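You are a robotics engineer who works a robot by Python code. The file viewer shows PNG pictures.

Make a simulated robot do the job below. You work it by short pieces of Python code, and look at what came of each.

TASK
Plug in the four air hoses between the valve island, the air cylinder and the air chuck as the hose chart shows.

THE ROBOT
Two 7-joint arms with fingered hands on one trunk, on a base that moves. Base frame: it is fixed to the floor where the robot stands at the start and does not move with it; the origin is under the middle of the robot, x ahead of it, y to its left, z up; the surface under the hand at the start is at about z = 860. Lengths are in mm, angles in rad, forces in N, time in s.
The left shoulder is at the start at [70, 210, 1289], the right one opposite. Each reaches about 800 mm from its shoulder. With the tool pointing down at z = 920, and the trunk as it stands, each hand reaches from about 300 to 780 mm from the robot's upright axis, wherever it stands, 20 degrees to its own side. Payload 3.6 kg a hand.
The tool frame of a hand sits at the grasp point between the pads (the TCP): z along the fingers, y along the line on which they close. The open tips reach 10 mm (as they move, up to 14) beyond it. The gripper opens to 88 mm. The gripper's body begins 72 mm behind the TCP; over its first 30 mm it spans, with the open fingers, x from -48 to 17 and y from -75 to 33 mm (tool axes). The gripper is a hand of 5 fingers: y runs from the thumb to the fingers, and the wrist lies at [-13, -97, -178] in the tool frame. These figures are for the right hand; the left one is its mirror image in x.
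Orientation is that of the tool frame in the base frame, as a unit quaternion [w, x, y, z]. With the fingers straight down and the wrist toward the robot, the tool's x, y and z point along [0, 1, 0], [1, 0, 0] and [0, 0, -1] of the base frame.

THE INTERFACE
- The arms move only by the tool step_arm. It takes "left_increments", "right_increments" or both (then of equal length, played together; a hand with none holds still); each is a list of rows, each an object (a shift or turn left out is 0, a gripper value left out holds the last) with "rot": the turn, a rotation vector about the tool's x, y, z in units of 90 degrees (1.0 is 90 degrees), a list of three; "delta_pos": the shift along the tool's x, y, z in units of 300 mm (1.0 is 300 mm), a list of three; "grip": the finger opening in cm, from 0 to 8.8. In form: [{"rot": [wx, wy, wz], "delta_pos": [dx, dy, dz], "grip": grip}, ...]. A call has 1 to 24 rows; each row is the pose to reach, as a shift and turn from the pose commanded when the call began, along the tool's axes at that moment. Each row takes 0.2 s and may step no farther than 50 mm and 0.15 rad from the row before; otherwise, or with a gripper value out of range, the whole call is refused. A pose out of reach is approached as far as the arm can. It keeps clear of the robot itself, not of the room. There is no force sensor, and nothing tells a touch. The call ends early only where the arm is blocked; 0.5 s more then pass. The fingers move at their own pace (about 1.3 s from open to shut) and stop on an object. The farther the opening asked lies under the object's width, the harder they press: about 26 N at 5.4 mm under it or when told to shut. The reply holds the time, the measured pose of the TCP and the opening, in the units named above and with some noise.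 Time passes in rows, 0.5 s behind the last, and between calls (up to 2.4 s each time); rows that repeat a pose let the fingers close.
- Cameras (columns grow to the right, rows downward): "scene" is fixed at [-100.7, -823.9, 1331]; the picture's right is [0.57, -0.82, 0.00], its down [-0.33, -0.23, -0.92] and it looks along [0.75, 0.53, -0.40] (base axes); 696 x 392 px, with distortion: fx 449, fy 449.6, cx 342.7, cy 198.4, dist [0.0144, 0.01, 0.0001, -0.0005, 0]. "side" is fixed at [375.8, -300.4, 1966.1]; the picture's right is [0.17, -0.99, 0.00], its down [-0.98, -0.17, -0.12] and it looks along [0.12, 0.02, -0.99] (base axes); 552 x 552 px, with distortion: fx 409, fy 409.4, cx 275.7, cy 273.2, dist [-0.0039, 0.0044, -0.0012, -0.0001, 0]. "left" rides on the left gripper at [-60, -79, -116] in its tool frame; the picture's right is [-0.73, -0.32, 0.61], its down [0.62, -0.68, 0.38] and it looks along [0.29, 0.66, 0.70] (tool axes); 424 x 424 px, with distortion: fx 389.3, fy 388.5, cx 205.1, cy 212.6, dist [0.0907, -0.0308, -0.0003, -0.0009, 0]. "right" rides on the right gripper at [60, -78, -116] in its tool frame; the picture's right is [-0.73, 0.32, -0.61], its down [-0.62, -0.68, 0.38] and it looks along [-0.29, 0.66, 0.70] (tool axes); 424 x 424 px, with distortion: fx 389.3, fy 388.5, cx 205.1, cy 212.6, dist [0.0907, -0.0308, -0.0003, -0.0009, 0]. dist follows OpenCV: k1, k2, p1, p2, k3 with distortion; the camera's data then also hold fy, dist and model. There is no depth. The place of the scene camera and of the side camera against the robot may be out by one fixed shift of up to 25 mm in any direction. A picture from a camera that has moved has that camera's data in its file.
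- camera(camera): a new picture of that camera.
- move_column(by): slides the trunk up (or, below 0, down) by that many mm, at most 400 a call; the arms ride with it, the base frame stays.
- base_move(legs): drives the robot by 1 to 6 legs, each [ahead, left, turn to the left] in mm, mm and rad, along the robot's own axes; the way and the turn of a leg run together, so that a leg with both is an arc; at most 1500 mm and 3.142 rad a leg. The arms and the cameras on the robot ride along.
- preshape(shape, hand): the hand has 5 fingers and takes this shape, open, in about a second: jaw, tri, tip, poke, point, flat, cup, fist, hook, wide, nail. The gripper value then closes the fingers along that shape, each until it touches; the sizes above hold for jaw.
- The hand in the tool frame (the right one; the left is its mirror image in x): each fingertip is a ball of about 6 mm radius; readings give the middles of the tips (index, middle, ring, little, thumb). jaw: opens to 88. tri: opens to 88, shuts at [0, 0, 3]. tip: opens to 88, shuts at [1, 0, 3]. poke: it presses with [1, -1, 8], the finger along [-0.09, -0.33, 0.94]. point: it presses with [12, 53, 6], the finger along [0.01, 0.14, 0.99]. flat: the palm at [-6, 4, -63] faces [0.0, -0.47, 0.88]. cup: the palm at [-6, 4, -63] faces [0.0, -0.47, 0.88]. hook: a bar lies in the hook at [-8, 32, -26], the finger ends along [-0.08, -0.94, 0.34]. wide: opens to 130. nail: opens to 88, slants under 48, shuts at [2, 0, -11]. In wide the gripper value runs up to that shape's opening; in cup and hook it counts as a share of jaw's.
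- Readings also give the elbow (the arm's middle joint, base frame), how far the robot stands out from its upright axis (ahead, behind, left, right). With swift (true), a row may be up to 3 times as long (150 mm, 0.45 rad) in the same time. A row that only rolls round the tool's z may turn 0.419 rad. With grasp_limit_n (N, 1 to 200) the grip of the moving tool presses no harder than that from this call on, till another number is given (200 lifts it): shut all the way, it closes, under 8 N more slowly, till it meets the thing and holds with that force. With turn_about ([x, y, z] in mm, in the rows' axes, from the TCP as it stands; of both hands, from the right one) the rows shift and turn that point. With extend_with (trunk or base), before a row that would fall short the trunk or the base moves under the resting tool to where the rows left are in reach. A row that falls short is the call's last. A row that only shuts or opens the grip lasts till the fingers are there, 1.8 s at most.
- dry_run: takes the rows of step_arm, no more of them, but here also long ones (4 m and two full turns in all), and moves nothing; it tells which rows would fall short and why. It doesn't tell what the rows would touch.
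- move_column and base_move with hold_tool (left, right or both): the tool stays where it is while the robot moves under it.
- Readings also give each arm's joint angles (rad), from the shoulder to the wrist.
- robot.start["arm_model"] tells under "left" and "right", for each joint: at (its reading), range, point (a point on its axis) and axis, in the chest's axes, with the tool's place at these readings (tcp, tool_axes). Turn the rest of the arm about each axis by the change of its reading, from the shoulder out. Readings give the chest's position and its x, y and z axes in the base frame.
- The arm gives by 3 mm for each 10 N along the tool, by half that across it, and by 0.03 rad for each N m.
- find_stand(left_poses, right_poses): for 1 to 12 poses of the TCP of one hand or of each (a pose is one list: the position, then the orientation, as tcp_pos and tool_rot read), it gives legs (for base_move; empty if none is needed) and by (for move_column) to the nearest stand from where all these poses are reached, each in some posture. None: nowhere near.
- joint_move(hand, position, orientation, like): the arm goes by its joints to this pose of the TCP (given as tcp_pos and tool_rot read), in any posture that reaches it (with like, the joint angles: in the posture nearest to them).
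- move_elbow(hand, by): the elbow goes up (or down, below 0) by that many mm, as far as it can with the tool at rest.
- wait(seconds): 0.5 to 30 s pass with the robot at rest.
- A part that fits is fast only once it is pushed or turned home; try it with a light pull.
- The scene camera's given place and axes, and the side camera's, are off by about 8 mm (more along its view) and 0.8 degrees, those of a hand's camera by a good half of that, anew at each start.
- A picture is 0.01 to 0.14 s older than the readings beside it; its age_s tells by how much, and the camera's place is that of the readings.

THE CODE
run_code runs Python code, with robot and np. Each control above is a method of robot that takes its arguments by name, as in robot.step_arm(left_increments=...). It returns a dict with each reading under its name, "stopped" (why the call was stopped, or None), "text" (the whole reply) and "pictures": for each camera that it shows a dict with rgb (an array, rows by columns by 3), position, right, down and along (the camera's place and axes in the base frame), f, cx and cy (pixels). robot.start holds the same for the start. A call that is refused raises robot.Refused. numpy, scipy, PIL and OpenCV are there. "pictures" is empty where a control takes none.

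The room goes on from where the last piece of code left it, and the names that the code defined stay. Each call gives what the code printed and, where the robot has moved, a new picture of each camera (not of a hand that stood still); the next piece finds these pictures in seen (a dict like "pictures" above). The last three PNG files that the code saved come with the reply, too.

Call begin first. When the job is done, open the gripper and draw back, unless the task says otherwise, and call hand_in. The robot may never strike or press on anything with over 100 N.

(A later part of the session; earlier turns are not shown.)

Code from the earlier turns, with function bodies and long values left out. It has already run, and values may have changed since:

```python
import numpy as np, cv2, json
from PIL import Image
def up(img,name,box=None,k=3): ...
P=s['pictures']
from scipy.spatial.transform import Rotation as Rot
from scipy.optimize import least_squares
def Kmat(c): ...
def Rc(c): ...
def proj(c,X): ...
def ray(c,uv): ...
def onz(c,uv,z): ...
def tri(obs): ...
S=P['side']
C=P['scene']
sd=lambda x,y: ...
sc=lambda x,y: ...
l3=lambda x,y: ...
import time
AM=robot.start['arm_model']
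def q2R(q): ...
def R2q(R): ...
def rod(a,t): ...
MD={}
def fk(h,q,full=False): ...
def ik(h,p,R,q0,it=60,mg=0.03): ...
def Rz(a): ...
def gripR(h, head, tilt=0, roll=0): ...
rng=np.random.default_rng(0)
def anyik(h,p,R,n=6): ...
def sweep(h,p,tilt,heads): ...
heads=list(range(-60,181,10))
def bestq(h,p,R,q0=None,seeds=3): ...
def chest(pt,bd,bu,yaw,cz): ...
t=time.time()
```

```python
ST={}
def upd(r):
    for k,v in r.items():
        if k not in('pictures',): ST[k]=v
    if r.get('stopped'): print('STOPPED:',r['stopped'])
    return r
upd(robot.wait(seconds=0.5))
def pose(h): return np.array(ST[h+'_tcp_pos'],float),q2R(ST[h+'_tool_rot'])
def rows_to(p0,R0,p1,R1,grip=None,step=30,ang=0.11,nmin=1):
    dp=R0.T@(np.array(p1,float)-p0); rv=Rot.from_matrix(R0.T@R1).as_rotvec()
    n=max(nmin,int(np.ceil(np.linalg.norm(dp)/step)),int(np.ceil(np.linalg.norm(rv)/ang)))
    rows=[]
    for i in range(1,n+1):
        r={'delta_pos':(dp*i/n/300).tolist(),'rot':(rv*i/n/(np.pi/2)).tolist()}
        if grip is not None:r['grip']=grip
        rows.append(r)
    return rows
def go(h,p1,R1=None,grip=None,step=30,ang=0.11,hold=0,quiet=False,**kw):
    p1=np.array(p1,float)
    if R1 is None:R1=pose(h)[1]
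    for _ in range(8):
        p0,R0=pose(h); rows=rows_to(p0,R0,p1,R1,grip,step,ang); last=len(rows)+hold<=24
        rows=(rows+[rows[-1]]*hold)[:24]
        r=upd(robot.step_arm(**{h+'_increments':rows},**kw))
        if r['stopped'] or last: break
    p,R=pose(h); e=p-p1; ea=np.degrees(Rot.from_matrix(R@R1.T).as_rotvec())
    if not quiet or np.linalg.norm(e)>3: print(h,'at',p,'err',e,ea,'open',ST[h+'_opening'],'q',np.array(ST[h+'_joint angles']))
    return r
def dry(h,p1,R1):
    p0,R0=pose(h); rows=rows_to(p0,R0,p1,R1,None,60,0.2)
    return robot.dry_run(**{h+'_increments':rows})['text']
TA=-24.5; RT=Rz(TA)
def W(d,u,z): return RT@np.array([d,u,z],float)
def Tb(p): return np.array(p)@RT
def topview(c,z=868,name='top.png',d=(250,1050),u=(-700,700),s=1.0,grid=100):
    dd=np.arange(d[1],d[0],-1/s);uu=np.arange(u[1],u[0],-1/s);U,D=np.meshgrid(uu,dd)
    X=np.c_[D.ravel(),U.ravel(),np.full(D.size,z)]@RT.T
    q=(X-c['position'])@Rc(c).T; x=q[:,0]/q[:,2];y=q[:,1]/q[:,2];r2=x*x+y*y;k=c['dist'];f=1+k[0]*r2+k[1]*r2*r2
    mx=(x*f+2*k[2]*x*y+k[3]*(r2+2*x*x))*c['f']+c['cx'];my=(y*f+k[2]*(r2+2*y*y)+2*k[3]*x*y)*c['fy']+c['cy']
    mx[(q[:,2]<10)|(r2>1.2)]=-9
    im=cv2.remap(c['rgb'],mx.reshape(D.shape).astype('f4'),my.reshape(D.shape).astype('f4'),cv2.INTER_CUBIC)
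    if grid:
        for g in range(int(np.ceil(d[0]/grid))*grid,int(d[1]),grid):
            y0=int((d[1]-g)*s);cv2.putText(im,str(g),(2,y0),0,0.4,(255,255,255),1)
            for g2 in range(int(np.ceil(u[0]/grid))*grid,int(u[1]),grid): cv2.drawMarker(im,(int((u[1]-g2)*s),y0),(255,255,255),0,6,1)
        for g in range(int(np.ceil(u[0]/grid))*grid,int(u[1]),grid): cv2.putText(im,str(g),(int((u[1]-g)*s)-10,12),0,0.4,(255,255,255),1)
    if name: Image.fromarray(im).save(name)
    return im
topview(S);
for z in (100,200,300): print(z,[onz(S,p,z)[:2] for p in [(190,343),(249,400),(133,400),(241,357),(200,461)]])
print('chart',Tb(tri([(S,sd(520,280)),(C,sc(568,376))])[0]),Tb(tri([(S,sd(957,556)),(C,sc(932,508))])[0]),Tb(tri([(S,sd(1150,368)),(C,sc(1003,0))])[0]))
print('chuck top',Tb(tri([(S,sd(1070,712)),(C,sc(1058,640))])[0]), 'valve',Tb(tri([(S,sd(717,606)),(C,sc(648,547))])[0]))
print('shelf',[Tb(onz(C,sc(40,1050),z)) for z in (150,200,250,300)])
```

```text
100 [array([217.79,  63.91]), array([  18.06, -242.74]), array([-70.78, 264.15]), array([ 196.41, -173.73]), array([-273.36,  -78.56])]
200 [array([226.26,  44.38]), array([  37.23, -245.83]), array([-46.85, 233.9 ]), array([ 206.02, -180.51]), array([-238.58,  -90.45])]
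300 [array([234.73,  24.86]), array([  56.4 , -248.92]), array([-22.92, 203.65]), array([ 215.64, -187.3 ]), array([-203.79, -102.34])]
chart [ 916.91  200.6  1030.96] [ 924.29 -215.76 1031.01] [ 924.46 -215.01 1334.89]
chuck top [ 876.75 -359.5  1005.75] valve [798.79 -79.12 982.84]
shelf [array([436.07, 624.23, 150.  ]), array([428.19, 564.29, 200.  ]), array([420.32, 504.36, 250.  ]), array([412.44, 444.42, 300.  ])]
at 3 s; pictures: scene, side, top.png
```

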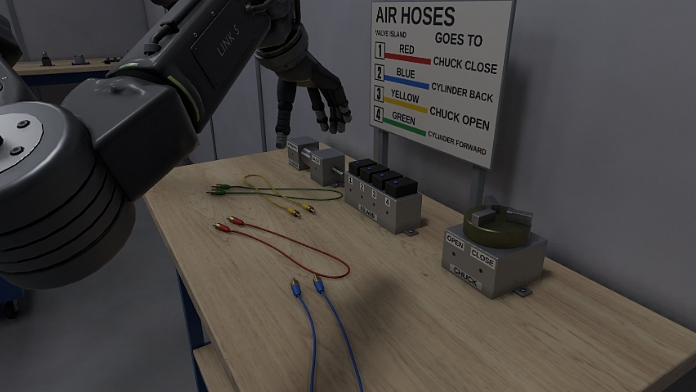

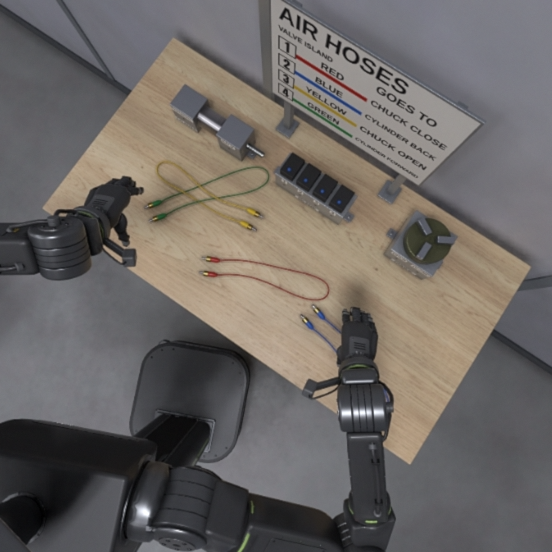

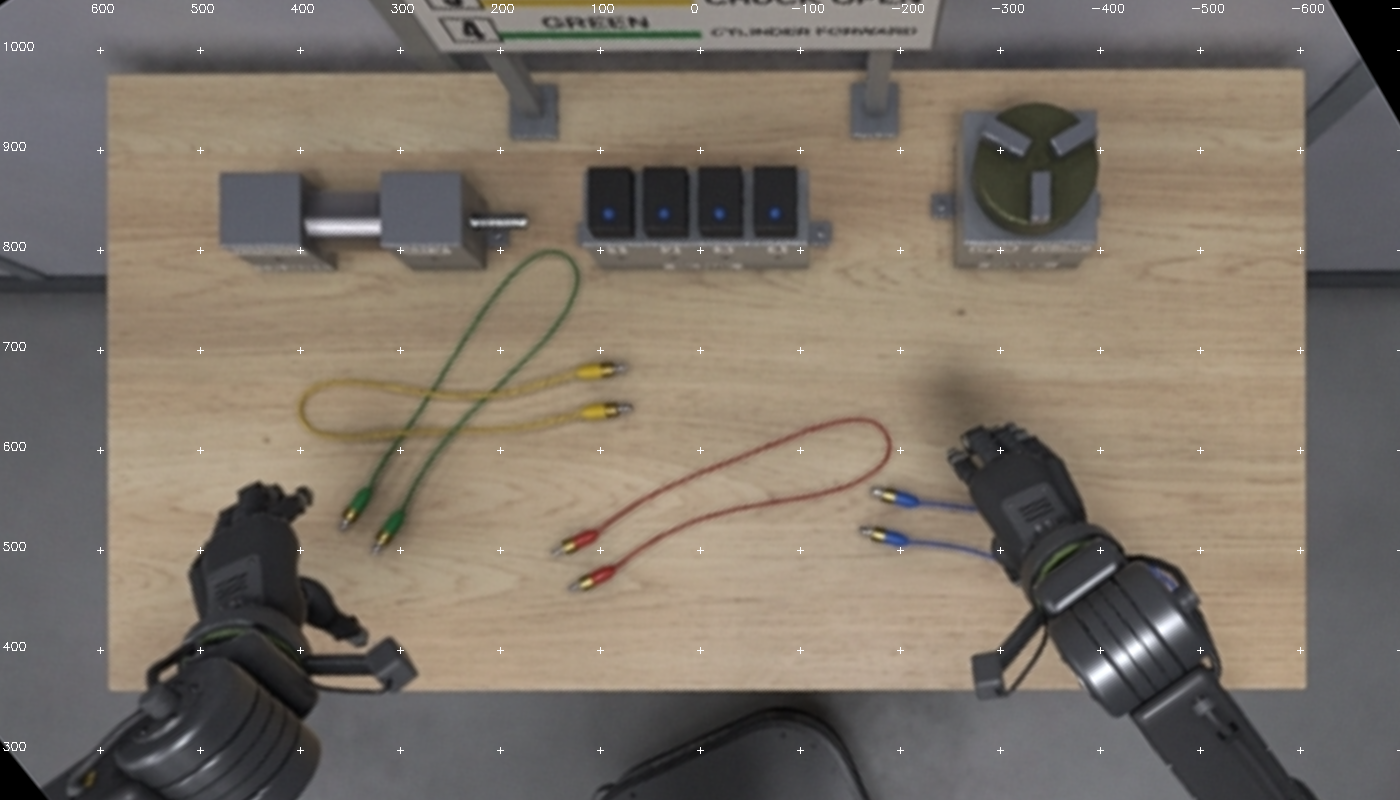

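```python
VIEWS=[]
def snap(cam,keep=True):
    p=dict(robot.camera(camera=cam)['pictures'][cam]); p['cam']=cam
    if cam in('left','right'): p['tcp']=pose(cam)
    p['base']=list(ST['robot x, y, heading'])
    if keep: VIEWS.append(p)
    return p
def TR(h,head,tilt=0,roll=0): return gripR(h,head+TA,tilt,roll)
print(dry('right',W(600,-220,1020),TR('right',110)))
go('right',W(600,-220,1020),TR('right',110))
r=upd(robot.preshape(shape='tri',hand='right')); print(r['right_fingertips'])
go('right',pose('right')[0],grip=1.4,hold=2); print(ST['right_fingertips'])
print(ST['text'])
```

```text
every row is in reach
right fingertips at the last pose, as now bent (base frame): [[502.0, -448.0, 1018.0], [502.0, -462.0, 1017.0], [501.0, -476.0, 1020.0], [498.0, -489.0, 1036.0], [403.0, -445.0, 1019.0]]
right at [ 452.7 -450.8 1020. ] err [-2.04 -1.79  0.  ] [0.   0.   0.04] open 87.8 q [-0.78  1.46  0.55  1.95  1.07 -0.8   0.56]
[[7.3, 48.4, 1.8], [-7.1, 49.9, 3.1], [-21.2, -6.0, -43.1], [-29.4, -6.5, -48.2], [-0.4, -49.6, 0.9]]
right at [ 452.3 -450.6 1019.8] err [-0.4  0.  -0.1] [0. 0. 0.] open 15.4 q [-0.78  1.45  0.55  1.95  1.07 -0.8   0.56]
[[8.7, 11.8, 2.9], [-6.7, 13.0, 2.5], [-21.4, -5.7, -45.8], [-30.7, -7.0, -51.9], [-0.1, -13.9, 2.3]]
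clock: 8.7
left_tcp_pos: [518.8, -8.2, 1234.0]
left_tool_rot: [-0.002, 0.707, 0.707, 0.0]
left_opening: 87.8
left_shape: jaw
left_fingertips: [[-4.7, 48.2, 2.0], [8.3, 49.7, 3.6], [23.5, 49.3, 0.3], [36.3, 48.1, -16.5], [0.3, -49.7, 1.1]]
left_joint angles: [2.03, 0.349, -1.71, 1.777, 1.354, -1.412, 1.457]
left_elbow: [335.4, 286.8, 1418.3]
right_tcp_pos: [452.3, -450.6, 1019.8]
right_tool_rot: [0.0, 0.734, 0.679, 0.0]
right_opening: 15.4
right_shape: tri
right_fingertips: [[8.7, 11.8, 2.9], [-6.7, 13.0, 2.5], [-21.4, -5.7, -45.8], [-30.7, -7.0, -51.9], [-0.1, -13.9, 2.3]]
right_joint angles: [-0.78, 1.452, 0.548, 1.95, 1.075, -0.803, 0.557]
right_elbow: [72.7, -515.6, 1257.8]
right joints allow a turn about the tool's z of: [2.618, -1.92]
trunk travel left (down, up): [-825.0, 115.0]
robot x, y, heading: [2.5, 1.5, 0.003]
stands out: [583.0, 267.0, 344.0, 582.0]
chest position: [1.4, -2.4, 1290.5]
chest axes: [[1.0, 0.0, -0.0024], [0.0, 1.0, 0.0015], [0.0024, -0.0015, 1.0]]
at 9 s; pictures: scene, right, side
```

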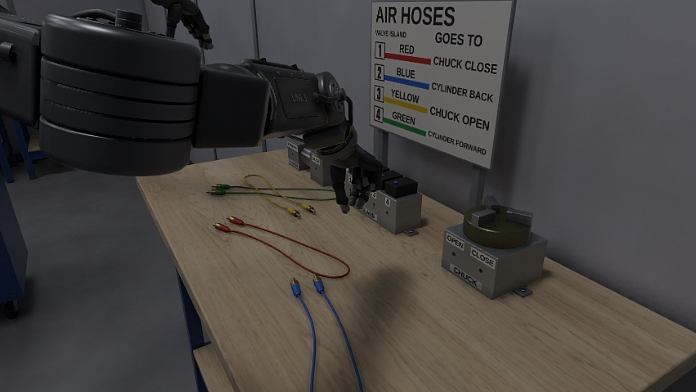

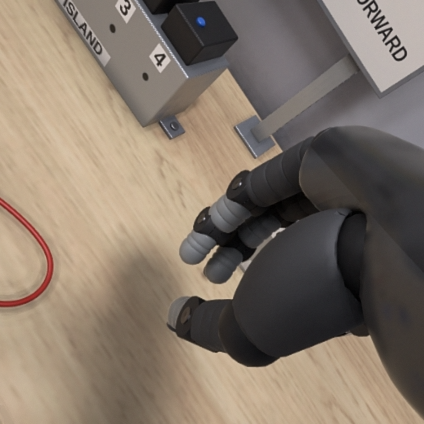

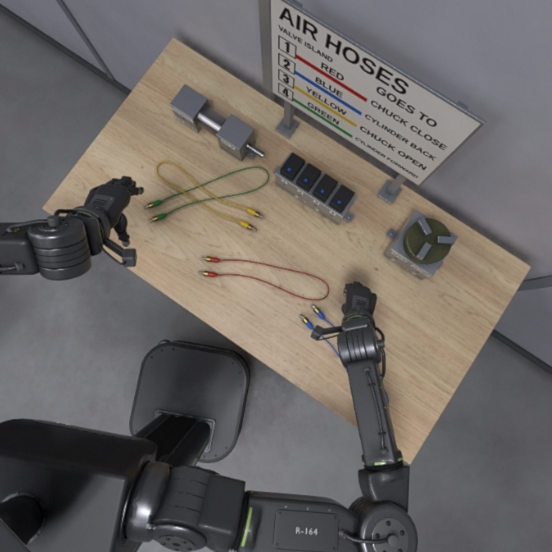

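```python
MT={}
for h in('right','left'):
    p=P[h];R=q2R(robot.start[h+'_tool_rot']);t=np.array(robot.start[h+'_tcp_pos'])
    MT[h]=(R.T@Rc(p).T,R.T@(p['position']-t)); print(h,MT[h][0].round(4).tolist(),MT[h][1])
def aim(h,R,target,dist,px=None):
    if px is None:px=(120,170) if h=='right' else (290,170)
    v=np.array([(px[0]-205.1)/389.3,(px[1]-212.6)/388.5,1]);v/=np.linalg.norm(v)
    Rm,tm=MT[h]; return np.array(target)-R@(Rm@v*dist+tm)
tg=W(780,-10,905)
plan=[]
for head,tilt,roll,dist,px in [(110,0,0,330,(130,120)),(130,0,0,300,(110,170)),(130,15,-15,280,(110,200)),(90,0,-15,300,(130,130)),(70,15,0,300,(140,100)),(100,-15,0,320,(100,250)),(150,-10,-10,300,(100,200)),(110,0,-30,260,(120,150)),(60,25,-15,280,(120,150))]:
    R=TR('right',head,tilt,roll);p=aim('right',R,tg,dist,px)
    b=bestq('right',p-ST['chest position'],R)
    print(head,tilt,roll,Tb(p),Tb(p+R@MT['right'][1]),b)
    plan.append((p,R))
```

```text
right [[-0.7254, -0.6236, -0.2916], [0.3212, -0.6813, 0.6578], [-0.6089, 0.3834, 0.6944]] [  58.43  -79.9  -115.24]
left [[-0.7266, 0.6231, 0.2894], [-0.3213, -0.6806, 0.6585], [0.6073, 0.3854, 0.6948]] [ -59.37  -78.93 -116.15]
110 0 0 [ 649.95 -118.5  1017.06] [ 554.88  -90.93 1132.3 ] (np.float64(0.46495111929729616), array([ 0.94,  1.24, -1.1 ,  1.77,  0.95, -0.95,  0.72]))
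130 0 0 [ 725.   -115.02 1021.91] [ 626.24 -121.62 1137.14] (np.float64(0.6529720576379726), array([ 1.31,  1.08, -1.48,  1.26,  1.57, -0.76, -0.12]))
130 15 -15 [ 737.42 -124.49  978.34] [ 636.13 -174.75 1079.78] (np.float64(0.6921473873426309), array([ 0.86,  0.99, -0.93,  0.97,  2.07, -0.72, -0.77]))
90 0 -15 [626.2  -62.93 962.5 ] [ 519.19   -4.51 1053.13] (np.float64(0.2325029209571341), array([ 0.17, -0.03,  0.21,  1.91, -0.23, -1.18,  0.18]))
70 15 0 [613.46 -34.44 966.05] [ 547.48   17.89 1092.48] (np.float64(0.03815537941750735), array([ 0.34, -0.28,  0.4 ,  1.88, -0.39, -1.38,  0.35]))
100 -15 0 [ 700.11    7.73 1062.54] [ 606.44   78.8  1158.73] (np.float64(0.33522856692232983), array([ 1.82,  0.64, -2.15,  1.43,  1.09, -1.08,  1.18]))
150 -10 -10 [ 734.81 -115.22 1021.16] [ 619.34 -160.13 1109.05] (np.float64(0.8362382396948768), array([ 1.26,  1.12, -1.48,  1.24,  1.93, -0.58, -0.81]))
110 0 -30 [683.69 -98.55 924.05] [544.55 -87.02 983.89] (np.float64(0.9089697990007168), array([ 0.16,  0.87, -0.43,  1.6 , -0.06, -0.45,  1.02]))
60 25 -15 [633.42 -22.05 936.89] [ 539.77   36.93 1040.94] (np.float64(0.3628591303887194), array([ 0.12,  0.03,  0.02,  1.8 , -0.48, -1.05,  1.08]))
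at 9 s; pictures: none, as the robot has not moved
```

```python
def sheet(ims,name,cols=3,k=1):
    ims=[i['rgb'] if isinstance(i,dict) else i for i in ims]
    H=max(i.shape[0] for i in ims);Wd=max(i.shape[1] for i in ims);rows=(len(ims)+cols-1)//cols
    o=np.zeros((rows*H,cols*Wd,3),np.uint8)
    for n,i in enumerate(ims): o[n//cols*H:n//cols*H+i.shape[0],n%cols*Wd:n%cols*Wd+i.shape[1]]=i
    up(o,name,None,k)
def settle(t=0.7): return upd(robot.wait(seconds=t))
print(dry('left',W(560,420,1080),TR('left',-90)))
go('left',W(560,420,1080),TR('left',-90))
ims=[]
for i in [0,1,6,2,7,3,8,4]:
    p,R=plan[i]; d=dry('right',p,R)
    if not d.startswith('every'): print(i,d); continue
    go('right',p,R); settle(); ims.append(snap('right'))
sheet(ims,'a.png',4)
```

```text
every row is in reach
left fingertips at the last pose, as now bent (base frame): [[725.0, 126.0, 1079.0], [732.0, 138.0, 1077.0], [738.0, 151.0, 1080.0], [741.0, 164.0, 1096.0], [637.0, 171.0, 1079.0]]
left at [ 683.5  152.2 1081.1] err [-0.25  2.24  1.1 ] [-0.1  -0.06  0.  ] open 87.8 q [ 1.66  0.56 -1.83  1.2   1.55 -0.77  0.27]
right at [ 543.1 -376.1 1016.3] err [ 0.82  1.26 -0.76] [-0.16  0.01  0.13] open 15.4 q [-0.96  2.07  0.46  1.8   1.02 -0.53  1.15]
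right at [ 612.5 -405.3 1023.9] err [0.47 0.02 1.99] [ 0.32  0.04 -0.39] open 15.4 q [-1.15  2.24  0.52  1.29  2.38 -0.37 -0.41]
6 right hand would fall short: row 3 (row 3: joint 1, 5 at its end (1 is at the shoulder); short by 5.0 mm and 0.14 rad; another posture of the arm reaches the last pose; with extend_with the robot looks for a place from which the rows are in reach)
right fingertips at the last pose, as now bent (base frame): [[627.0, -397.0, 1019.0], [636.0, -409.0, 1022.0], [616.0, -429.0, 1069.0], [620.0, -438.0, 1076.0], [610.0, -419.0, 1017.0]]
2 right hand would fall short: row 1, 2 (row 1: joint 1, 5 at its end (1 is at the shoulder); short by 15.0 mm and 0.105 rad; another posture of the arm reaches the last pose; with extend_with the robot looks for a place from which the rows are in reach)
right fingertips at the last pose, as now bent (base frame): [[628.0, -409.0, 981.0], [634.0, -422.0, 977.0], [613.0, -455.0, 1015.0], [614.0, -467.0, 1018.0], [607.0, -423.0, 973.0]]
7 right hand would fall short: row 3, 4 (row 3: joint 1 at its end (1 is at the shoulder); short by 17.0 mm and 0.087 rad; another posture of the arm reaches the last pose; with extend_with the robot looks for a place from which the rows are in reach)
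right fingertips at the last pose, as now bent (base frame): [[594.0, -368.0, 927.0], [593.0, -383.0, 928.0], [551.0, -394.0, 961.0], [547.0, -403.0, 966.0], [570.0, -374.0, 915.0]]
3 right hand would fall short: row 2, 3, 4 (row 2: joint 2, 5 at its end (1 is at the shoulder); short by 12.0 mm and 0.07 rad; another posture of the arm reaches the last pose; with extend_with the robot looks for a place from which the rows are in reach)
right fingertips at the last pose, as now bent (base frame): [[558.0, -316.0, 962.0], [553.0, -331.0, 963.0], [519.0, -330.0, 1005.0], [512.0, -338.0, 1011.0], [532.0, -313.0, 956.0]]
8 right hand would fall short: row 3, 4, 5, 6, 7 (row 3: joint 2, 5 at its end (1 is at the shoulder); short by 7.0 mm and 0.052 rad; another posture of the arm reaches the last pose; with extend_with the robot looks for a place from which the rows are in reach)
right fingertips at the last pose, as now bent (base frame): [[580.0, -289.0, 940.0], [571.0, -299.0, 934.0], [527.0, -295.0, 966.0], [517.0, -301.0, 967.0], [560.0, -273.0, 931.0]]
4 right hand would fall short: row 3, 4, 5, 6 (row 3: joint 2, 5 at its end (1 is at the shoulder); short by 19.0 mm and 0.14 rad; another posture of the arm reaches the last pose; with extend_with the robot looks for a place from which the rows are in reach)
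right fingertips at the last pose, as now bent (base frame): [[558.0, -290.0, 965.0], [549.0, -301.0, 961.0], [517.0, -306.0, 1004.0], [508.0, -313.0, 1008.0], [534.0, -277.0, 963.0]]
at 16 s; pictures: scene, right, left, side, a.png
```

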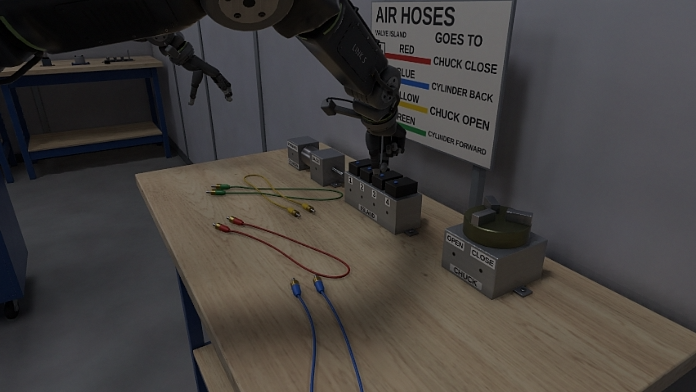

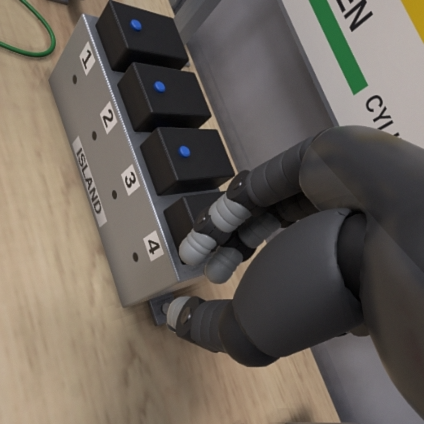

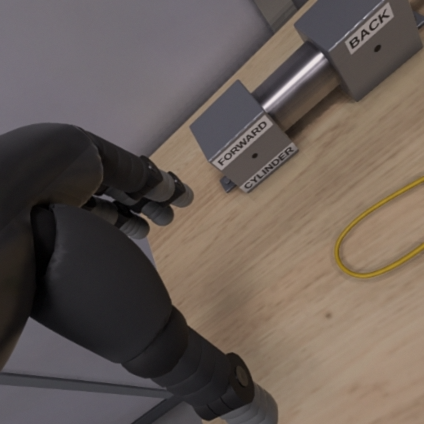

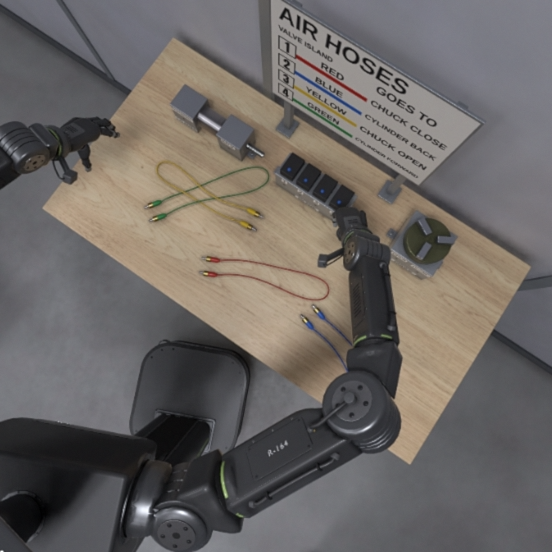

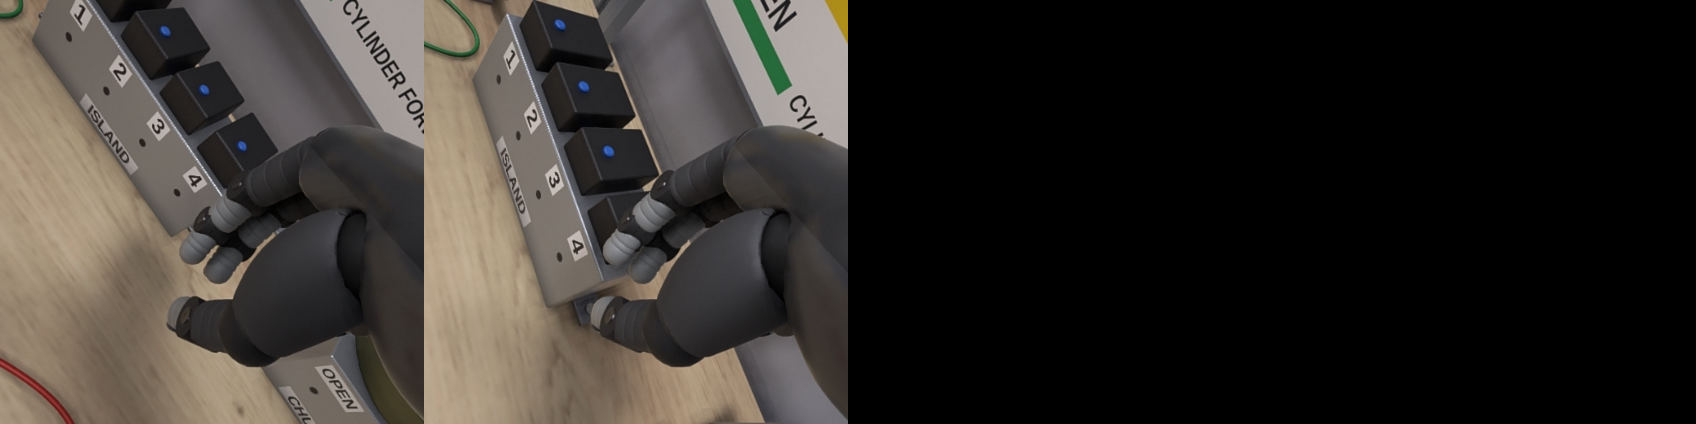

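```python
go('right',W(600,-220,1020),TR('right',110))
r=upd(robot.move_elbow(hand='right',by=-200)); print(r['text'])
```

```text
right at [ 455.7 -453.2 1021.4] err [ 0.96 -4.19  1.4 ] [-0.33 -0.15  0.04] open 15.4 q [-0.59  2.4  -0.41  1.94  2.4   0.22 -0.01]
clock: 18.9
left_tcp_pos: [682.8, 151.9, 1082.2]
left_tool_rot: [0.001, 0.841, 0.541, -0.001]
left_opening: 87.8
left_shape: jaw
left_fingertips: [[-4.7, 48.2, 2.0], [8.3, 49.7, 3.6], [23.5, 49.3, 0.3], [36.3, 48.1, -16.5], [0.3, -49.7, 1.1]]
left_joint angles: [1.658, 0.557, -1.827, 1.199, 1.55, -0.768, 0.276]
left_elbow: [345.5, 351.0, 1303.1]
right_tcp_pos: [455.1, -454.5, 1022.6]
right_tool_rot: [0.002, 0.733, 0.681, -0.003]
right_opening: 15.4
right_shape: tri
right_fingertips: [[8.7, 11.8, 2.9], [-6.7, 13.0, 2.5], [-21.4, -5.7, -45.8], [-30.7, -7.0, -51.9], [-0.1, -13.9, 2.3]]
right_joint angles: [-0.565, 2.358, -0.393, 1.941, 2.581, 0.182, -0.237]
right_elbow: [205.9, -432.9, 1452.6]
right hand out of reach, approached as far as the arm can: row 1
trunk travel left (down, up): [-825.0, 115.0]
robot x, y, heading: [2.5, 1.5, 0.003]
stands out: [750.0, 267.0, 420.0, 520.0]
chest position: [3.6, -1.7, 1289.1]
chest axes: [[1.0, 0.0, -0.0029], [0.0, 1.0, 0.001], [0.0029, -0.001, 1.0]]
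at 19 s; pictures: scene, right, side
```

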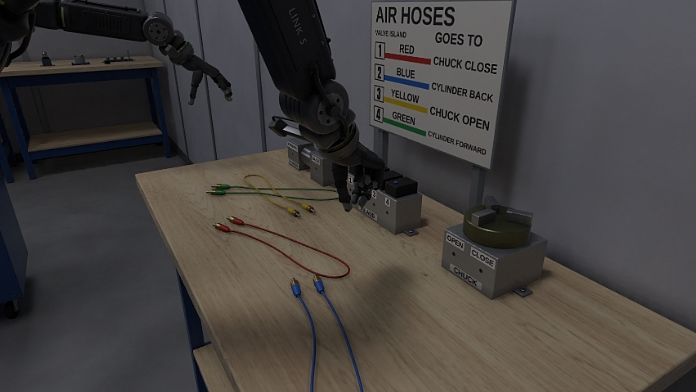

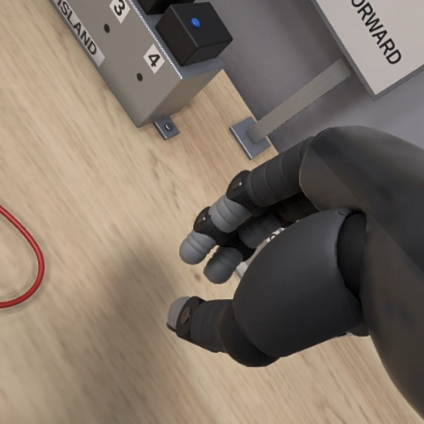

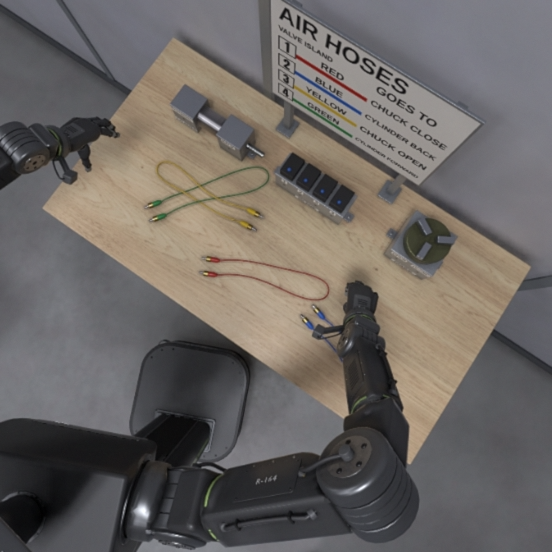

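```python
go('right',W(560,-230,1060),TR('right',110))
R=TR('right',100,0,-15);p=W(560,-200,1040)
q,ok=ik('right',p-ST['chest position'],R,[0.3,0.3,0,1.8,0,-1,0.3]);print(q,ok)
r=upd(robot.joint_move(hand='right',position=p.tolist(),orientation=R2q(R),like=q.tolist())); print(r['text'])
```

```text
right at [ 414.7 -439.2 1056.5] err [ 0.5   2.32 -3.5 ] [-0.1 -0.4  0.2] open 15.4 q [-0.34  2.42 -0.56  2.13  2.56  0.21 -0.23]
[-0.23  0.54  0.5   2.29  0.51 -1.31  0.24] True
clock: 22.7
left_tcp_pos: [683.9, 151.8, 1081.8]
left_tool_rot: [0.001, 0.841, 0.541, -0.001]
left_opening: 87.8
left_shape: jaw
left_fingertips: [[-4.7, 48.2, 2.0], [8.3, 49.7, 3.6], [23.5, 49.3, 0.3], [36.3, 48.1, -16.5], [0.3, -49.7, 1.1]]
left_joint angles: [1.669, 0.552, -1.852, 1.192, 1.569, -0.756, 0.272]
left_elbow: [344.3, 347.9, 1312.0]
right_tcp_pos: [427.6, -414.1, 1041.0]
right_tool_rot: [0.102, 0.784, 0.607, 0.08]
right_opening: 15.4
right_shape: tri
right_fingertips: [[8.7, 11.8, 2.9], [-6.7, 13.0, 2.5], [-21.4, -5.7, -45.8], [-30.7, -7.0, -51.9], [-0.1, -13.9, 2.3]]
right_joint angles: [-0.485, 0.902, 0.468, 2.295, 0.539, -1.098, 0.634]
right_elbow: [9.0, -460.8, 1119.2]
trunk travel left (down, up): [-825.0, 115.0]
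robot x, y, heading: [2.5, 1.5, 0.003]
stands out: [750.0, 267.0, 420.0, 535.0]
chest position: [3.4, -0.3, 1289.7]
chest axes: [[1.0, 0.0, -0.0025], [0.0, 1.0, 0.0008], [0.0025, -0.0008, 1.0]]
at 23 s; pictures: scene, right, side
```

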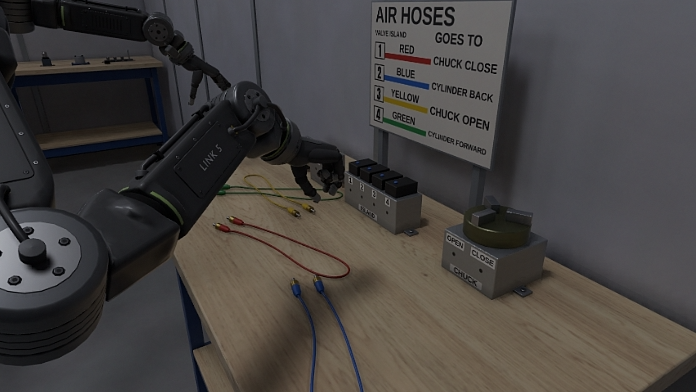

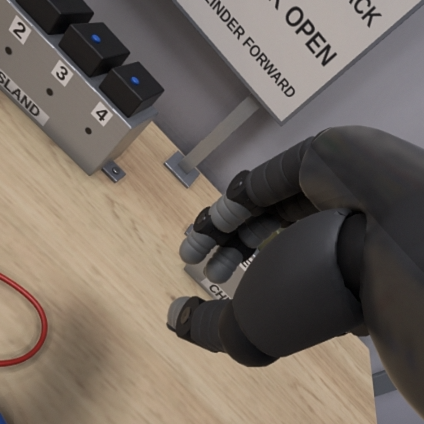

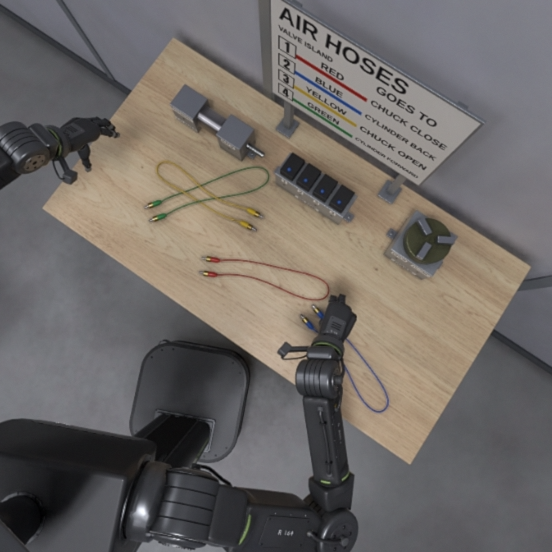

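```python
ims=[snap('right')]
def view(h,tg,head,tilt,roll,dist,px,zmin=925,dmax=735):
    R=TR(h,head,tilt,roll);p=aim(h,R,tg,dist,px);t=Tb(p)
    if t[2]<zmin or t[0]>dmax: print('skip',t);return None
    d=dry(h,p,R)
    if not d.startswith('every'): print(head,tilt,roll,t,d.split('\n')[0]); return None
    go(h,p,R); settle(); return snap(h)
tg=W(780,-10,905);tc=W(780,-320,905)
for a in [(tg,90,0,-15,300,(130,130)),(tg,60,25,-15,280,(120,150)),(tg,85,10,-20,300,(250,70)),(tg,110,0,-28,280,(120,150)),(tg,130,10,-25,280,(100,220)),(tg,125,-15,-30,320,(80,280)),(tc,110,0,-25,300,(110,170)),(tc,80,10,-15,280,(130,130)),(tc,50,20,-10,280,(130,150))]:
    v=view('right',*a)
    if v is not None: ims.append(v)
sheet(ims,'a.png',4)
```

```text
right at [ 546.  -317.3  960.9] err [ 2.28 -0.35 -1.6 ] [ 0.17 -0.1  -0.11] open 15.4 q [ 0.18  0.59 -0.27  1.93 -0.03 -1.27  0.85]
right at [ 564.  -281.7  937.1] err [-3.25  1.05  0.21] [-0.06 -0.01 -0.27] open 15.4 q [ 0.12  0.27 -0.18  1.83 -0.41 -1.17  1.34]
skip [599.61 -14.98 857.61]
right at [ 564.7 -372.8  935.1] err [ 1.41 -1.65  0.12] [-0.25  0.15  0.17] open 15.4 q [ 0.07  0.89 -0.33  1.72  0.07 -0.52  0.9 ]
right at [ 611.2 -410.4  976.4] err [-0.11 -0.28 -0.07] [ 0.02 -0.16 -0.09] open 15.4 q [ 1.57  1.09 -2.3   1.23  0.74  0.39  1.08]
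right at [ 570.1 -317.7 1025.5] err [-2.33  2.38  0.14] [-0.06 -0.1   0.05] open 15.4 q [ 0.37  1.1  -0.66  2.    0.01 -0.77  0.97]
right at [ 427.8 -650.8  961.5] err [ 2.58 -2.86 -3.12] [ 0.16 -0.01  0.05] open 15.4 q [-0.82  1.35  0.33  1.24  0.02  0.33  1.38]
right at [ 426.7 -593.9  944.8] err [-2.45 -0.09  2.31] [0.06 0.31 0.11] open 15.4 q [-1.01  1.35  0.48  1.65  0.29 -0.35  1.54]
right at [ 461.1 -534.7  955.1] err [1.54 1.05 2.65] [ 0.12 -0.25  0.01] open 15.4 q [-0.35  1.18  0.04  1.83  0.23 -1.    1.82]
at 46 s; pictures: scene, right, side, a.png
```

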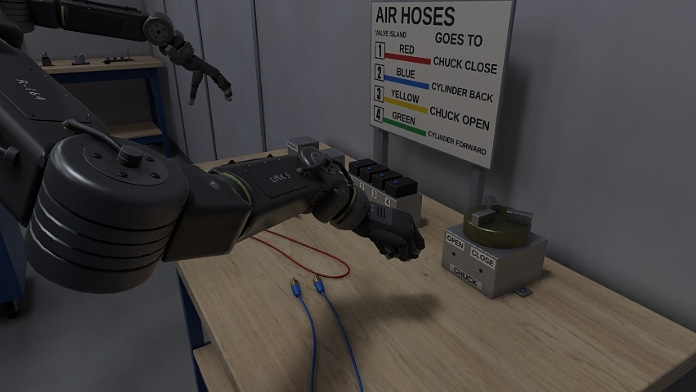

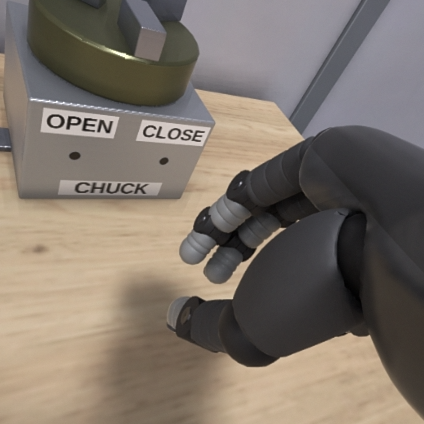

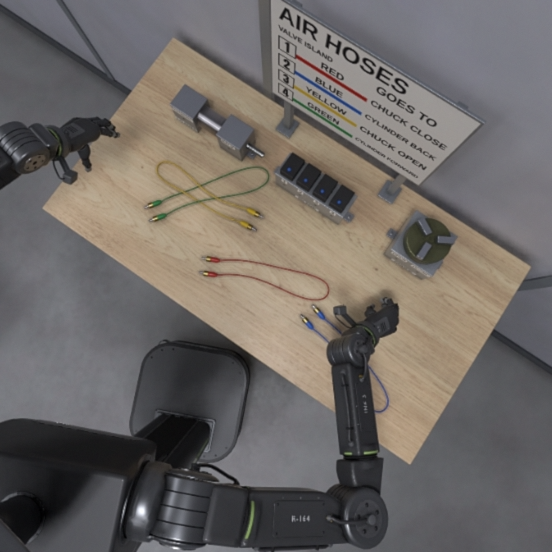

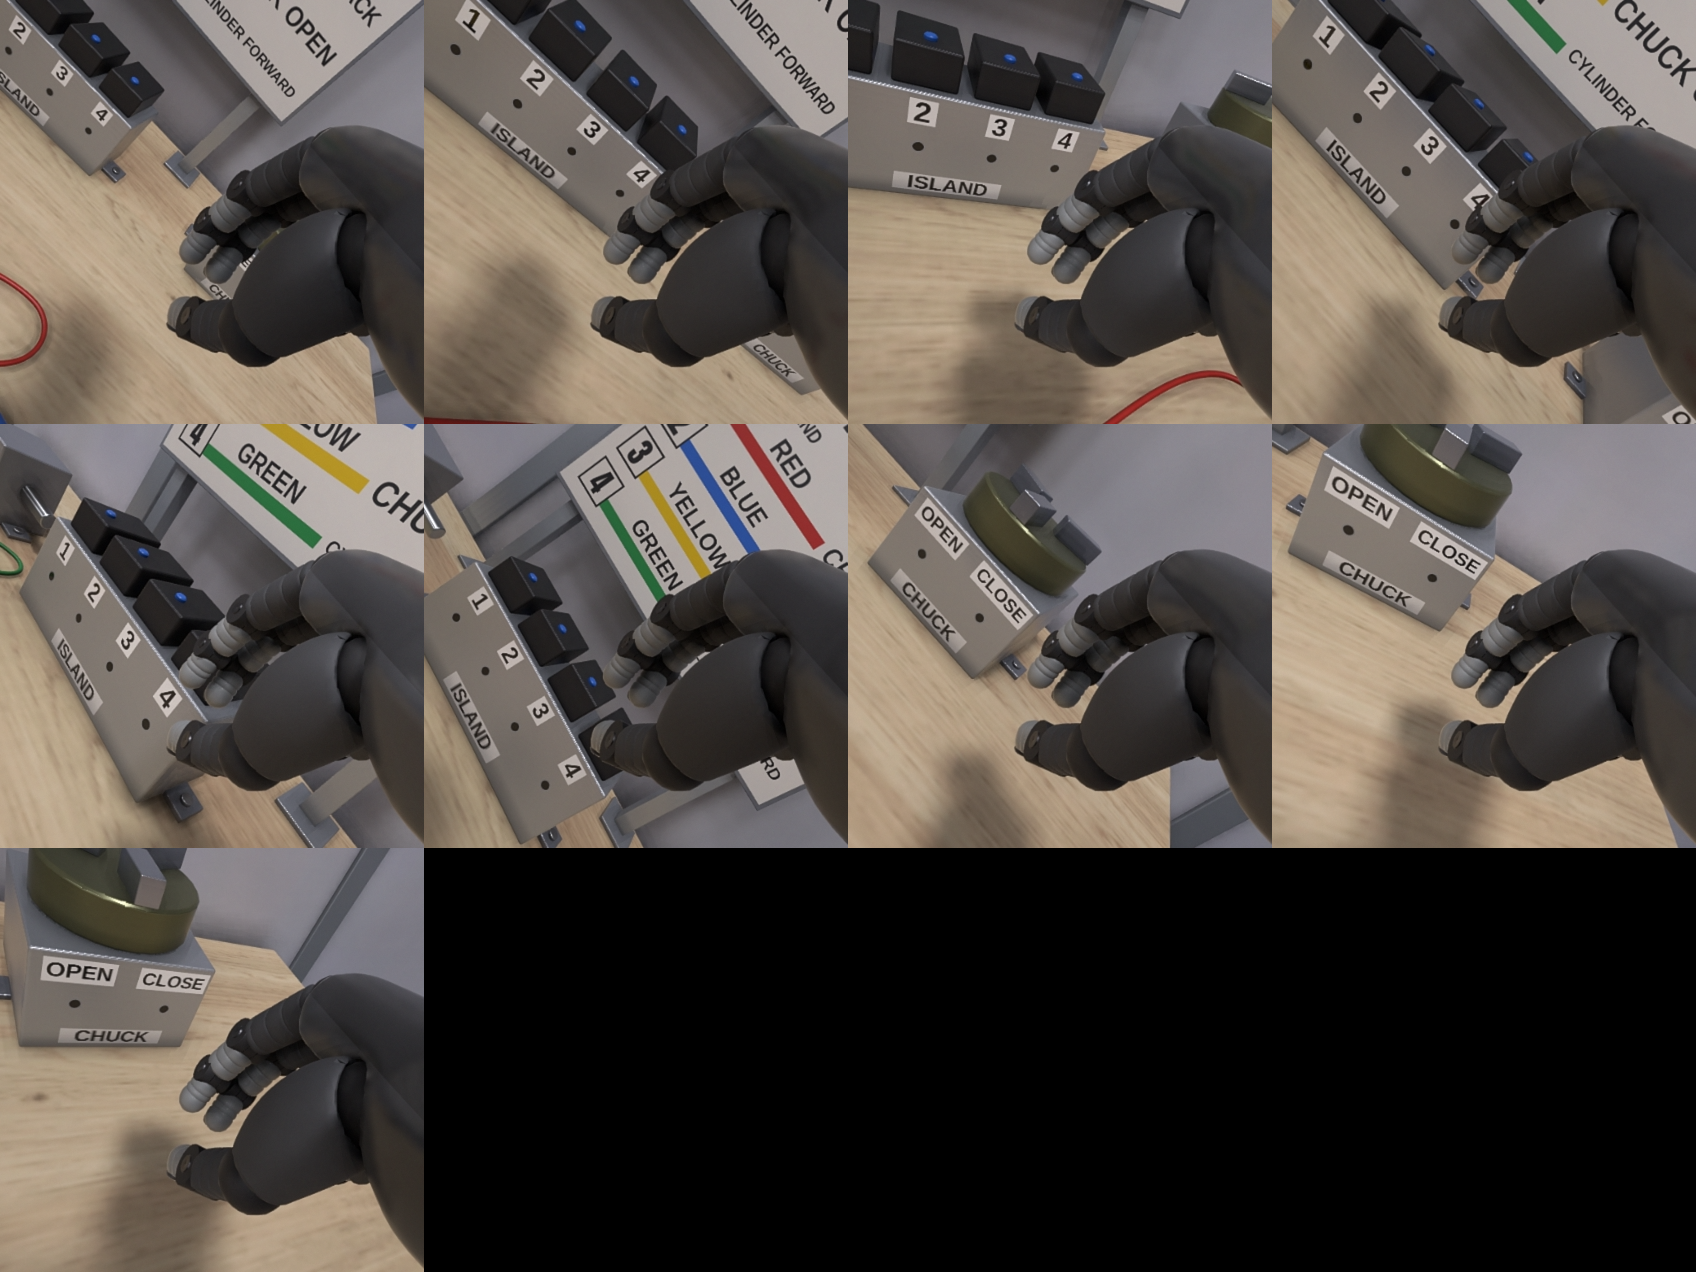

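```python
def blob(img,uv,win=16,rmax=12):
    g=img.astype(float).mean(2);H,Wd=g.shape;x,y=int(round(uv[0])),int(round(uv[1]))
    if not(4<x<Wd-5 and 4<y<H-5):return None
    x0,y0=max(0,x-win-rmax),max(0,y-win-rmax);sub=g[y0:y+win+rmax+1,x0:x+win+rmax+1]
    bg=cv2.medianBlur(sub.astype(np.uint8),2*rmax+7).astype(float)
    m=(sub<0.62*bg).astype(np.uint8);n,lab,st,cen=cv2.connectedComponentsWithStats(m)
    best=None
    for i in range(1,n):
        a=st[i,4];w,hh=st[i,2],st[i,3]
        if a<3 or max(w,hh)>2*rmax or a<0.55*w*hh: continue
        if st[i,0]==0 or st[i,1]==0 or st[i,0]+w>=sub.shape[1] or st[i,1]+hh>=sub.shape[0]: continue
        d=np.hypot(cen[i,0]+x0-uv[0],cen[i,1]+y0-uv[1])
        if d>win: continue
        mm=(lab==i).astype(np.uint8);k=np.ones((3,3),np.uint8);d1=cv2.dilate(mm,k,iterations=2)>0;ring=(cv2.dilate(mm,k,iterations=4)>0)&~d1
        if sub[ring].std()>0.1*sub[ring].mean(): continue
        if best is None or d<best[0]:best=(d,d1,ring,mm)
    if best is None:return None
    _,d1,ring,mm=best;Y,X=np.indices(sub.shape);A=np.c_[X[ring],Y[ring],np.ones(ring.sum())];co=np.linalg.lstsq(A,sub[ring],rcond=None)[0];b=co[0]*X+co[1]*Y+co[2]
    lo=np.percentile(sub[mm>0],30);w=np.clip((b-sub)/(b-lo),-0.1,1.0)*d1
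    return np.array([(w*X).sum()/w.sum()+x0,(w*Y).sum()/w.sum()+y0,w.sum()])
HOLE={'1':W(775,70,908),'2':W(775,20,908),'3':W(775,-30,908),'4':W(775,-80,908),'O':W(775,-285,906),'C':W(775,-345,906),'B':W(775,253,908),'F':W(775,396,908)}
CAL={'right':np.zeros(6),'left':np.zeros(6),'scene':np.zeros(6),'side':np.zeros(6)}
def cc(c,dl=None):
    if dl is None: dl=CAL[c['cam']]
    o=dict(c);R=Rc(c).T; R=Rot.from_matrix(R).as_matrix();o['position']=c['position']+R@dl[:3];R2=R@Rot.from_rotvec(dl[3:]).as_matrix()
    o['right'],o['down'],o['along']=R2.T;return o
for k in P:P[k]['cam']=k
for k,px in zip('1234',[(74.5,79),(94,135),(114.5,194.5),(135.5,257)]):
    pass
vs=[v for v in VIEWS if v['cam']=='right']
v1,v2=vs[1],vs[3]
for k,a,b in zip('1234',[(74.5,79),(94,135),(114.5,194.5),(135.5,257)],[(31,49),(93,103),(147,151),(195,193)]):
    HOLE[k],e=tri([(v1,a),(v2,b)]);print(k,Tb(HOLE[k]),e)
for k,a,b in zip('OC',[(74,129),(131,193)],[(75,155),(164,161)]):
    HOLE[k],e=tri([(vs[-3],a),(vs[-1],b)]);print(k,Tb(HOLE[k]),e)
def detect(v,win=12):
    c=cc(v);o={}
    for k,X in HOLE.items():
        if (X-c['position'])@c['along']<60: continue
        b=blob(v['rgb'],proj(c,X)[0],win)
        if b is not None:o[k]=b
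    v['holes']=o;return o
for v in vs: print({k:b.round(1).tolist() for k,b in detect(v).items()})
def ba(vs,cams,wt=None,verbose=True):
    ks=sorted({k for v in vs for k in v['holes']})
    def un(x): return {c:x[6*i:6*i+6]*[1,1,1,.01,.01,.01] for i,c in enumerate(cams)},{k:x[6*len(cams)+3*i:][:3] for i,k in enumerate(ks)}
    def f(x):
        cal,H=un(x);r=[]
        for v in vs:
            c=cc(v,cal.get(v['cam']))
            for k,b in v['holes'].items(): r+=list(proj(c,H[k])[0]-b[:2])
        return np.r_[r,np.concatenate([x[6*i:6*i+6]*[.05,.05,.05,.5,.5,.5] for i in range(len(cams))])]
    x0=np.concatenate([CAL[c]*[1,1,1,100,100,100] for c in cams]+[HOLE[k] for k in ks])
    s=least_squares(f,x0,loss='soft_l1');cal,H=un(s.x)
    sd_=np.sqrt(np.diag(np.linalg.pinv(s.jac.T@s.jac)))*np.std(s.fun)
    print('rms',np.std(s.fun),{c:cal[c]*[1,1,1,57.3,57.3,57.3] for c in cams},sd_[:6*len(cams)])
    for k in ks:print(k,Tb(H[k]))
    if verbose:
        for v in vs: print(v['cam'],{k:(proj(cc(v,cal.get(v['cam'])),H[k])[0]-b[:2]).round(1).tolist() for k,b in v['holes'].items()})
    return cal,H
cal,H=ba(vs,['right'])
```

```text
1 [779.54  71.26 903.38] [0.8, 0.8]
2 [779.31  22.04 903.45] [0.8, 0.8]
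3 [779.78 -27.44 902.48] [0.8, 0.8]
4 [779.87 -76.75 902.09] [0.7, 0.7]
O [ 777.9  -282.11  904.31] [0.0, 0.0]
C [ 777.27 -344.46  903.98] [0.1, 0.1]
{'1': [68.3, 36.6, 42.6], '2': [105.9, 90.5, 39.7], '3': [141.9, 142.3, 37.3], '4': [176.6, 192.3, 34.5], 'O': [313.3, 390.1, 39.6]}
{'1': [74.3, 79.0, 30.7], '2': [93.8, 135.3, 32.2], '3': [114.0, 194.2, 33.2], '4': [135.0, 256.7, 37.6]}
{'2': [8.1, 50.2, 39.6], '3': [49.2, 91.5, 36.5], '4': [87.9, 130.4, 33.0]}
{'1': [31.1, 49.2, 82.2], '2': [93.1, 103.4, 67.0], '3': [147.3, 150.7, 54.2], '4': [195.5, 192.8, 46.0]}
{'2': [69.6, 146.0, 75.3], '3': [143.1, 158.1, 58.6], '4': [206.1, 168.2, 47.5]}
{'1': [35.2, 63.8, 72.7], '2': [85.0, 117.6, 71.1], '3': [133.8, 170.8, 71.3], '4': [182.4, 223.8, 72.2]}
{'1': [51.2, 151.6, 34.1], '2': [78.2, 193.6, 39.8], '3': [109.2, 242.2, 51.2], '4': [145.4, 299.7, 68.4]}
{'1': [31.8, 192.9, 50.1], '2': [60.9, 246.6, 52.6], '3': [90.4, 302.2, 54.7], '4': [120.7, 360.6, 59.8]}
{'O': [73.5, 129.4, 61.4], 'C': [131.1, 193.4, 59.9]}
{'O': [76.0, 105.7, 81.5], 'C': [159.8, 153.7, 58.8]}
{'O': [74.3, 155.4, 69.1], 'C': [163.4, 160.6, 48.0]}
rms 0.4316381763241551 {'right': array([ 0.2 ,  0.97, -4.19, -0.2 , -0.14, -0.48])} [0.55 0.57 0.44 0.17 0.17 0.11]
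1 [778.35  72.46 899.92]
2 [778.75  22.52 899.85]
3 [778.99 -27.56 899.93]
4 [779.3  -77.71 899.98]
C [ 779.62 -344.84  899.68]
O [ 779.51 -280.76  899.65]
right {'1': [0.9, 0.8], '2': [0.8, 0.7], '3': [0.7, 0.4], '4': [0.8, 0.4], 'O': [-0.8, -0.0]}
right {'1': [0.0, 0.3], '2': [0.0, 0.0], '3': [-0.0, -0.3], '4': [-0.1, -0.6]}
right {'2': [-0.3, -0.0], '3': [-0.3, 0.1], '4': [-0.3, 0.2]}
right {'1': [-0.3, -0.4], '2': [-0.5, -0.4], '3': [-0.6, -0.4], '4': [-0.6, -0.5]}
right {'2': [0.2, -0.2], '3': [0.2, -0.2], '4': [0.2, -0.1]}
right {'1': [-0.3, -0.6], '2': [-0.2, -0.2], '3': [-0.0, -0.0], '4': [0.1, 0.1]}
right {'1': [-0.8, 0.6], '2': [-0.6, 0.6], '3': [-0.6, 0.5], '4': [-0.6, 0.5]}
right {'1': [0.6, -0.1], '2': [0.6, -0.1], '3': [0.7, -0.1], '4': [0.8, -0.0]}
right {'O': [0.3, 0.1], 'C': [0.2, 0.1]}
right {'O': [0.2, -0.8], 'C': [0.0, -0.5]}
right {'O': [0.3, 0.4], 'C': [-0.0, 0.5]}
at 46 s; pictures: none, as the robot has not moved
```

```python
CAL.update(cal);HOLE.update(H)
for v in vs[3:6]:
    c=cc(v)
    for k,b in v['holes'].items():
        D=HOLE[k]-c['position'];z=D@c['along'];n=W(1,0,0)
        A=b[2]*z**3/(389.3*388.5*abs(D@n)); print(k,round(2*np.sqrt(A/np.pi),2),end='; ')
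print()
def margin(h,bd,bu,yaw,cz,pt,head,tilt=0,roll=0):
    b=bestq(h,chest(pt,bd,bu,yaw,cz),gripR(h,head-yaw,tilt,roll)); return None if b is None else (round(b[0],2),b[1])
for st in [(60,-95,40,1290),(60,-95,40,1340),(60,-60,45,1320)]:
    print(st,margin('right',*st,(755,-345,900),0),margin('right',*st,(507,120,866),115))
def basepose():
    x,y,a=ST['robot x, y, heading']; t=Tb([x,y,0]); return t[0],t[1],np.degrees(a)-TA
def drive(bd,bu,yaw,turnfirst=False,**kw):
    d0,u0,y0=basepose(); da=float(np.radians(yaw-y0))
    v=Rz(-(yaw if turnfirst else y0))@np.array([bd-d0,bu-u0,0]); legs=[]
    if np.linalg.norm(v)>3: legs.append([float(v[0]),float(v[1]),0.0])
    if abs(da)>0.01: legs.insert(0 if turnfirst else len(legs),[0.0,0.0,da])
    r=upd(robot.base_move(legs=legs,**kw)); print('base',np.array(basepose()),'L',Tb(pose('left')[0]),'R',Tb(pose('right')[0])); return r
go('right',W(520,-170,1010),TR('right',85,10,-10))
r=drive(60,-80,42); print(r['text'])
```

```text
1 7.17; 2 7.01; 3 6.8; 4 6.73; 2 6.94; 3 6.81; 4 6.78; 1 7.14; 2 6.99; 3 6.93; 4 6.91; 
(60, -95, 40, 1290) (np.float64(0.57), array([ 1.27,  0.21,  1.94,  1.09, -2.11, -0.85,  1.26])) (np.float64(0.15), array([ 0.01, -0.16, -0.18,  1.82, -0.41, -1.26,  0.4 ]))
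(60, -95, 40, 1340) (np.float64(0.55), array([ 1.13,  0.26,  1.94,  0.91, -2.08, -0.87,  1.38])) (np.float64(0.27), array([ 0.02, -0.05, -0.27,  1.67, -0.38, -1.14,  0.58]))
(60, -60, 45, 1320) (np.float64(0.58), array([ 1.12,  0.38,  1.95,  1.01, -1.94, -0.84,  1.18])) (np.float64(0.23), array([-0.13, -0.07, -0.08,  1.9 , -0.34, -1.18,  0.43]))
right at [ 399.4 -368.5 1009.9] err [-3.28  1.83 -0.1 ] [-0.48 -0.05  0.02] open 15.4 q [-0.81  1.27  0.38  2.41  0.28 -1.09  1.52]
base [ 58.06 -83.76  41.8 ] L [ 467.36  483.77 1082.1 ] R [ 601.77  -91.6  1008.3 ]
clock: 50.6
left_tcp_pos: [625.9, 246.4, 1082.1]
left_tool_rot: [0.0, 0.75, 0.662, 0.0]
left_opening: 87.8
left_shape: jaw
left_fingertips: [[-4.7, 48.2, 2.0], [8.3, 49.7, 3.6], [23.5, 49.3, 0.3], [36.3, 48.1, -16.5], [0.3, -49.7, 1.1]]
left_joint angles: [1.669, 0.552, -1.852, 1.194, 1.569, -0.754, 0.274]
left_elbow: [244.0, 334.6, 1307.1]
right_tcp_pos: [509.6, -332.9, 1008.3]
right_tool_rot: [0.015, 0.768, 0.629, 0.121]
right_opening: 15.4
right_shape: tri
right_fingertips: [[8.7, 11.8, 2.9], [-6.7, 13.0, 2.5], [-21.4, -5.7, -45.8], [-30.7, -7.0, -51.9], [-0.1, -13.9, 2.3]]
right_joint angles: [-0.813, 1.272, 0.386, 2.409, 0.288, -1.082, 1.522]
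right_elbow: [192.9, -576.9, 1216.0]
trunk travel left (down, up): [-826.0, 114.0]
robot x, y, heading: [18.1, -100.3, 0.302]
stands out: [750.0, 267.0, 418.0, 584.0]
chest position: [22.7, -100.7, 1290.4]
chest axes: [[0.9554, 0.2953, -0.0024], [-0.2953, 0.9554, 0.0018], [0.0028, -0.001, 1.0]]
at 51 s; pictures: scene, right, left, side
```

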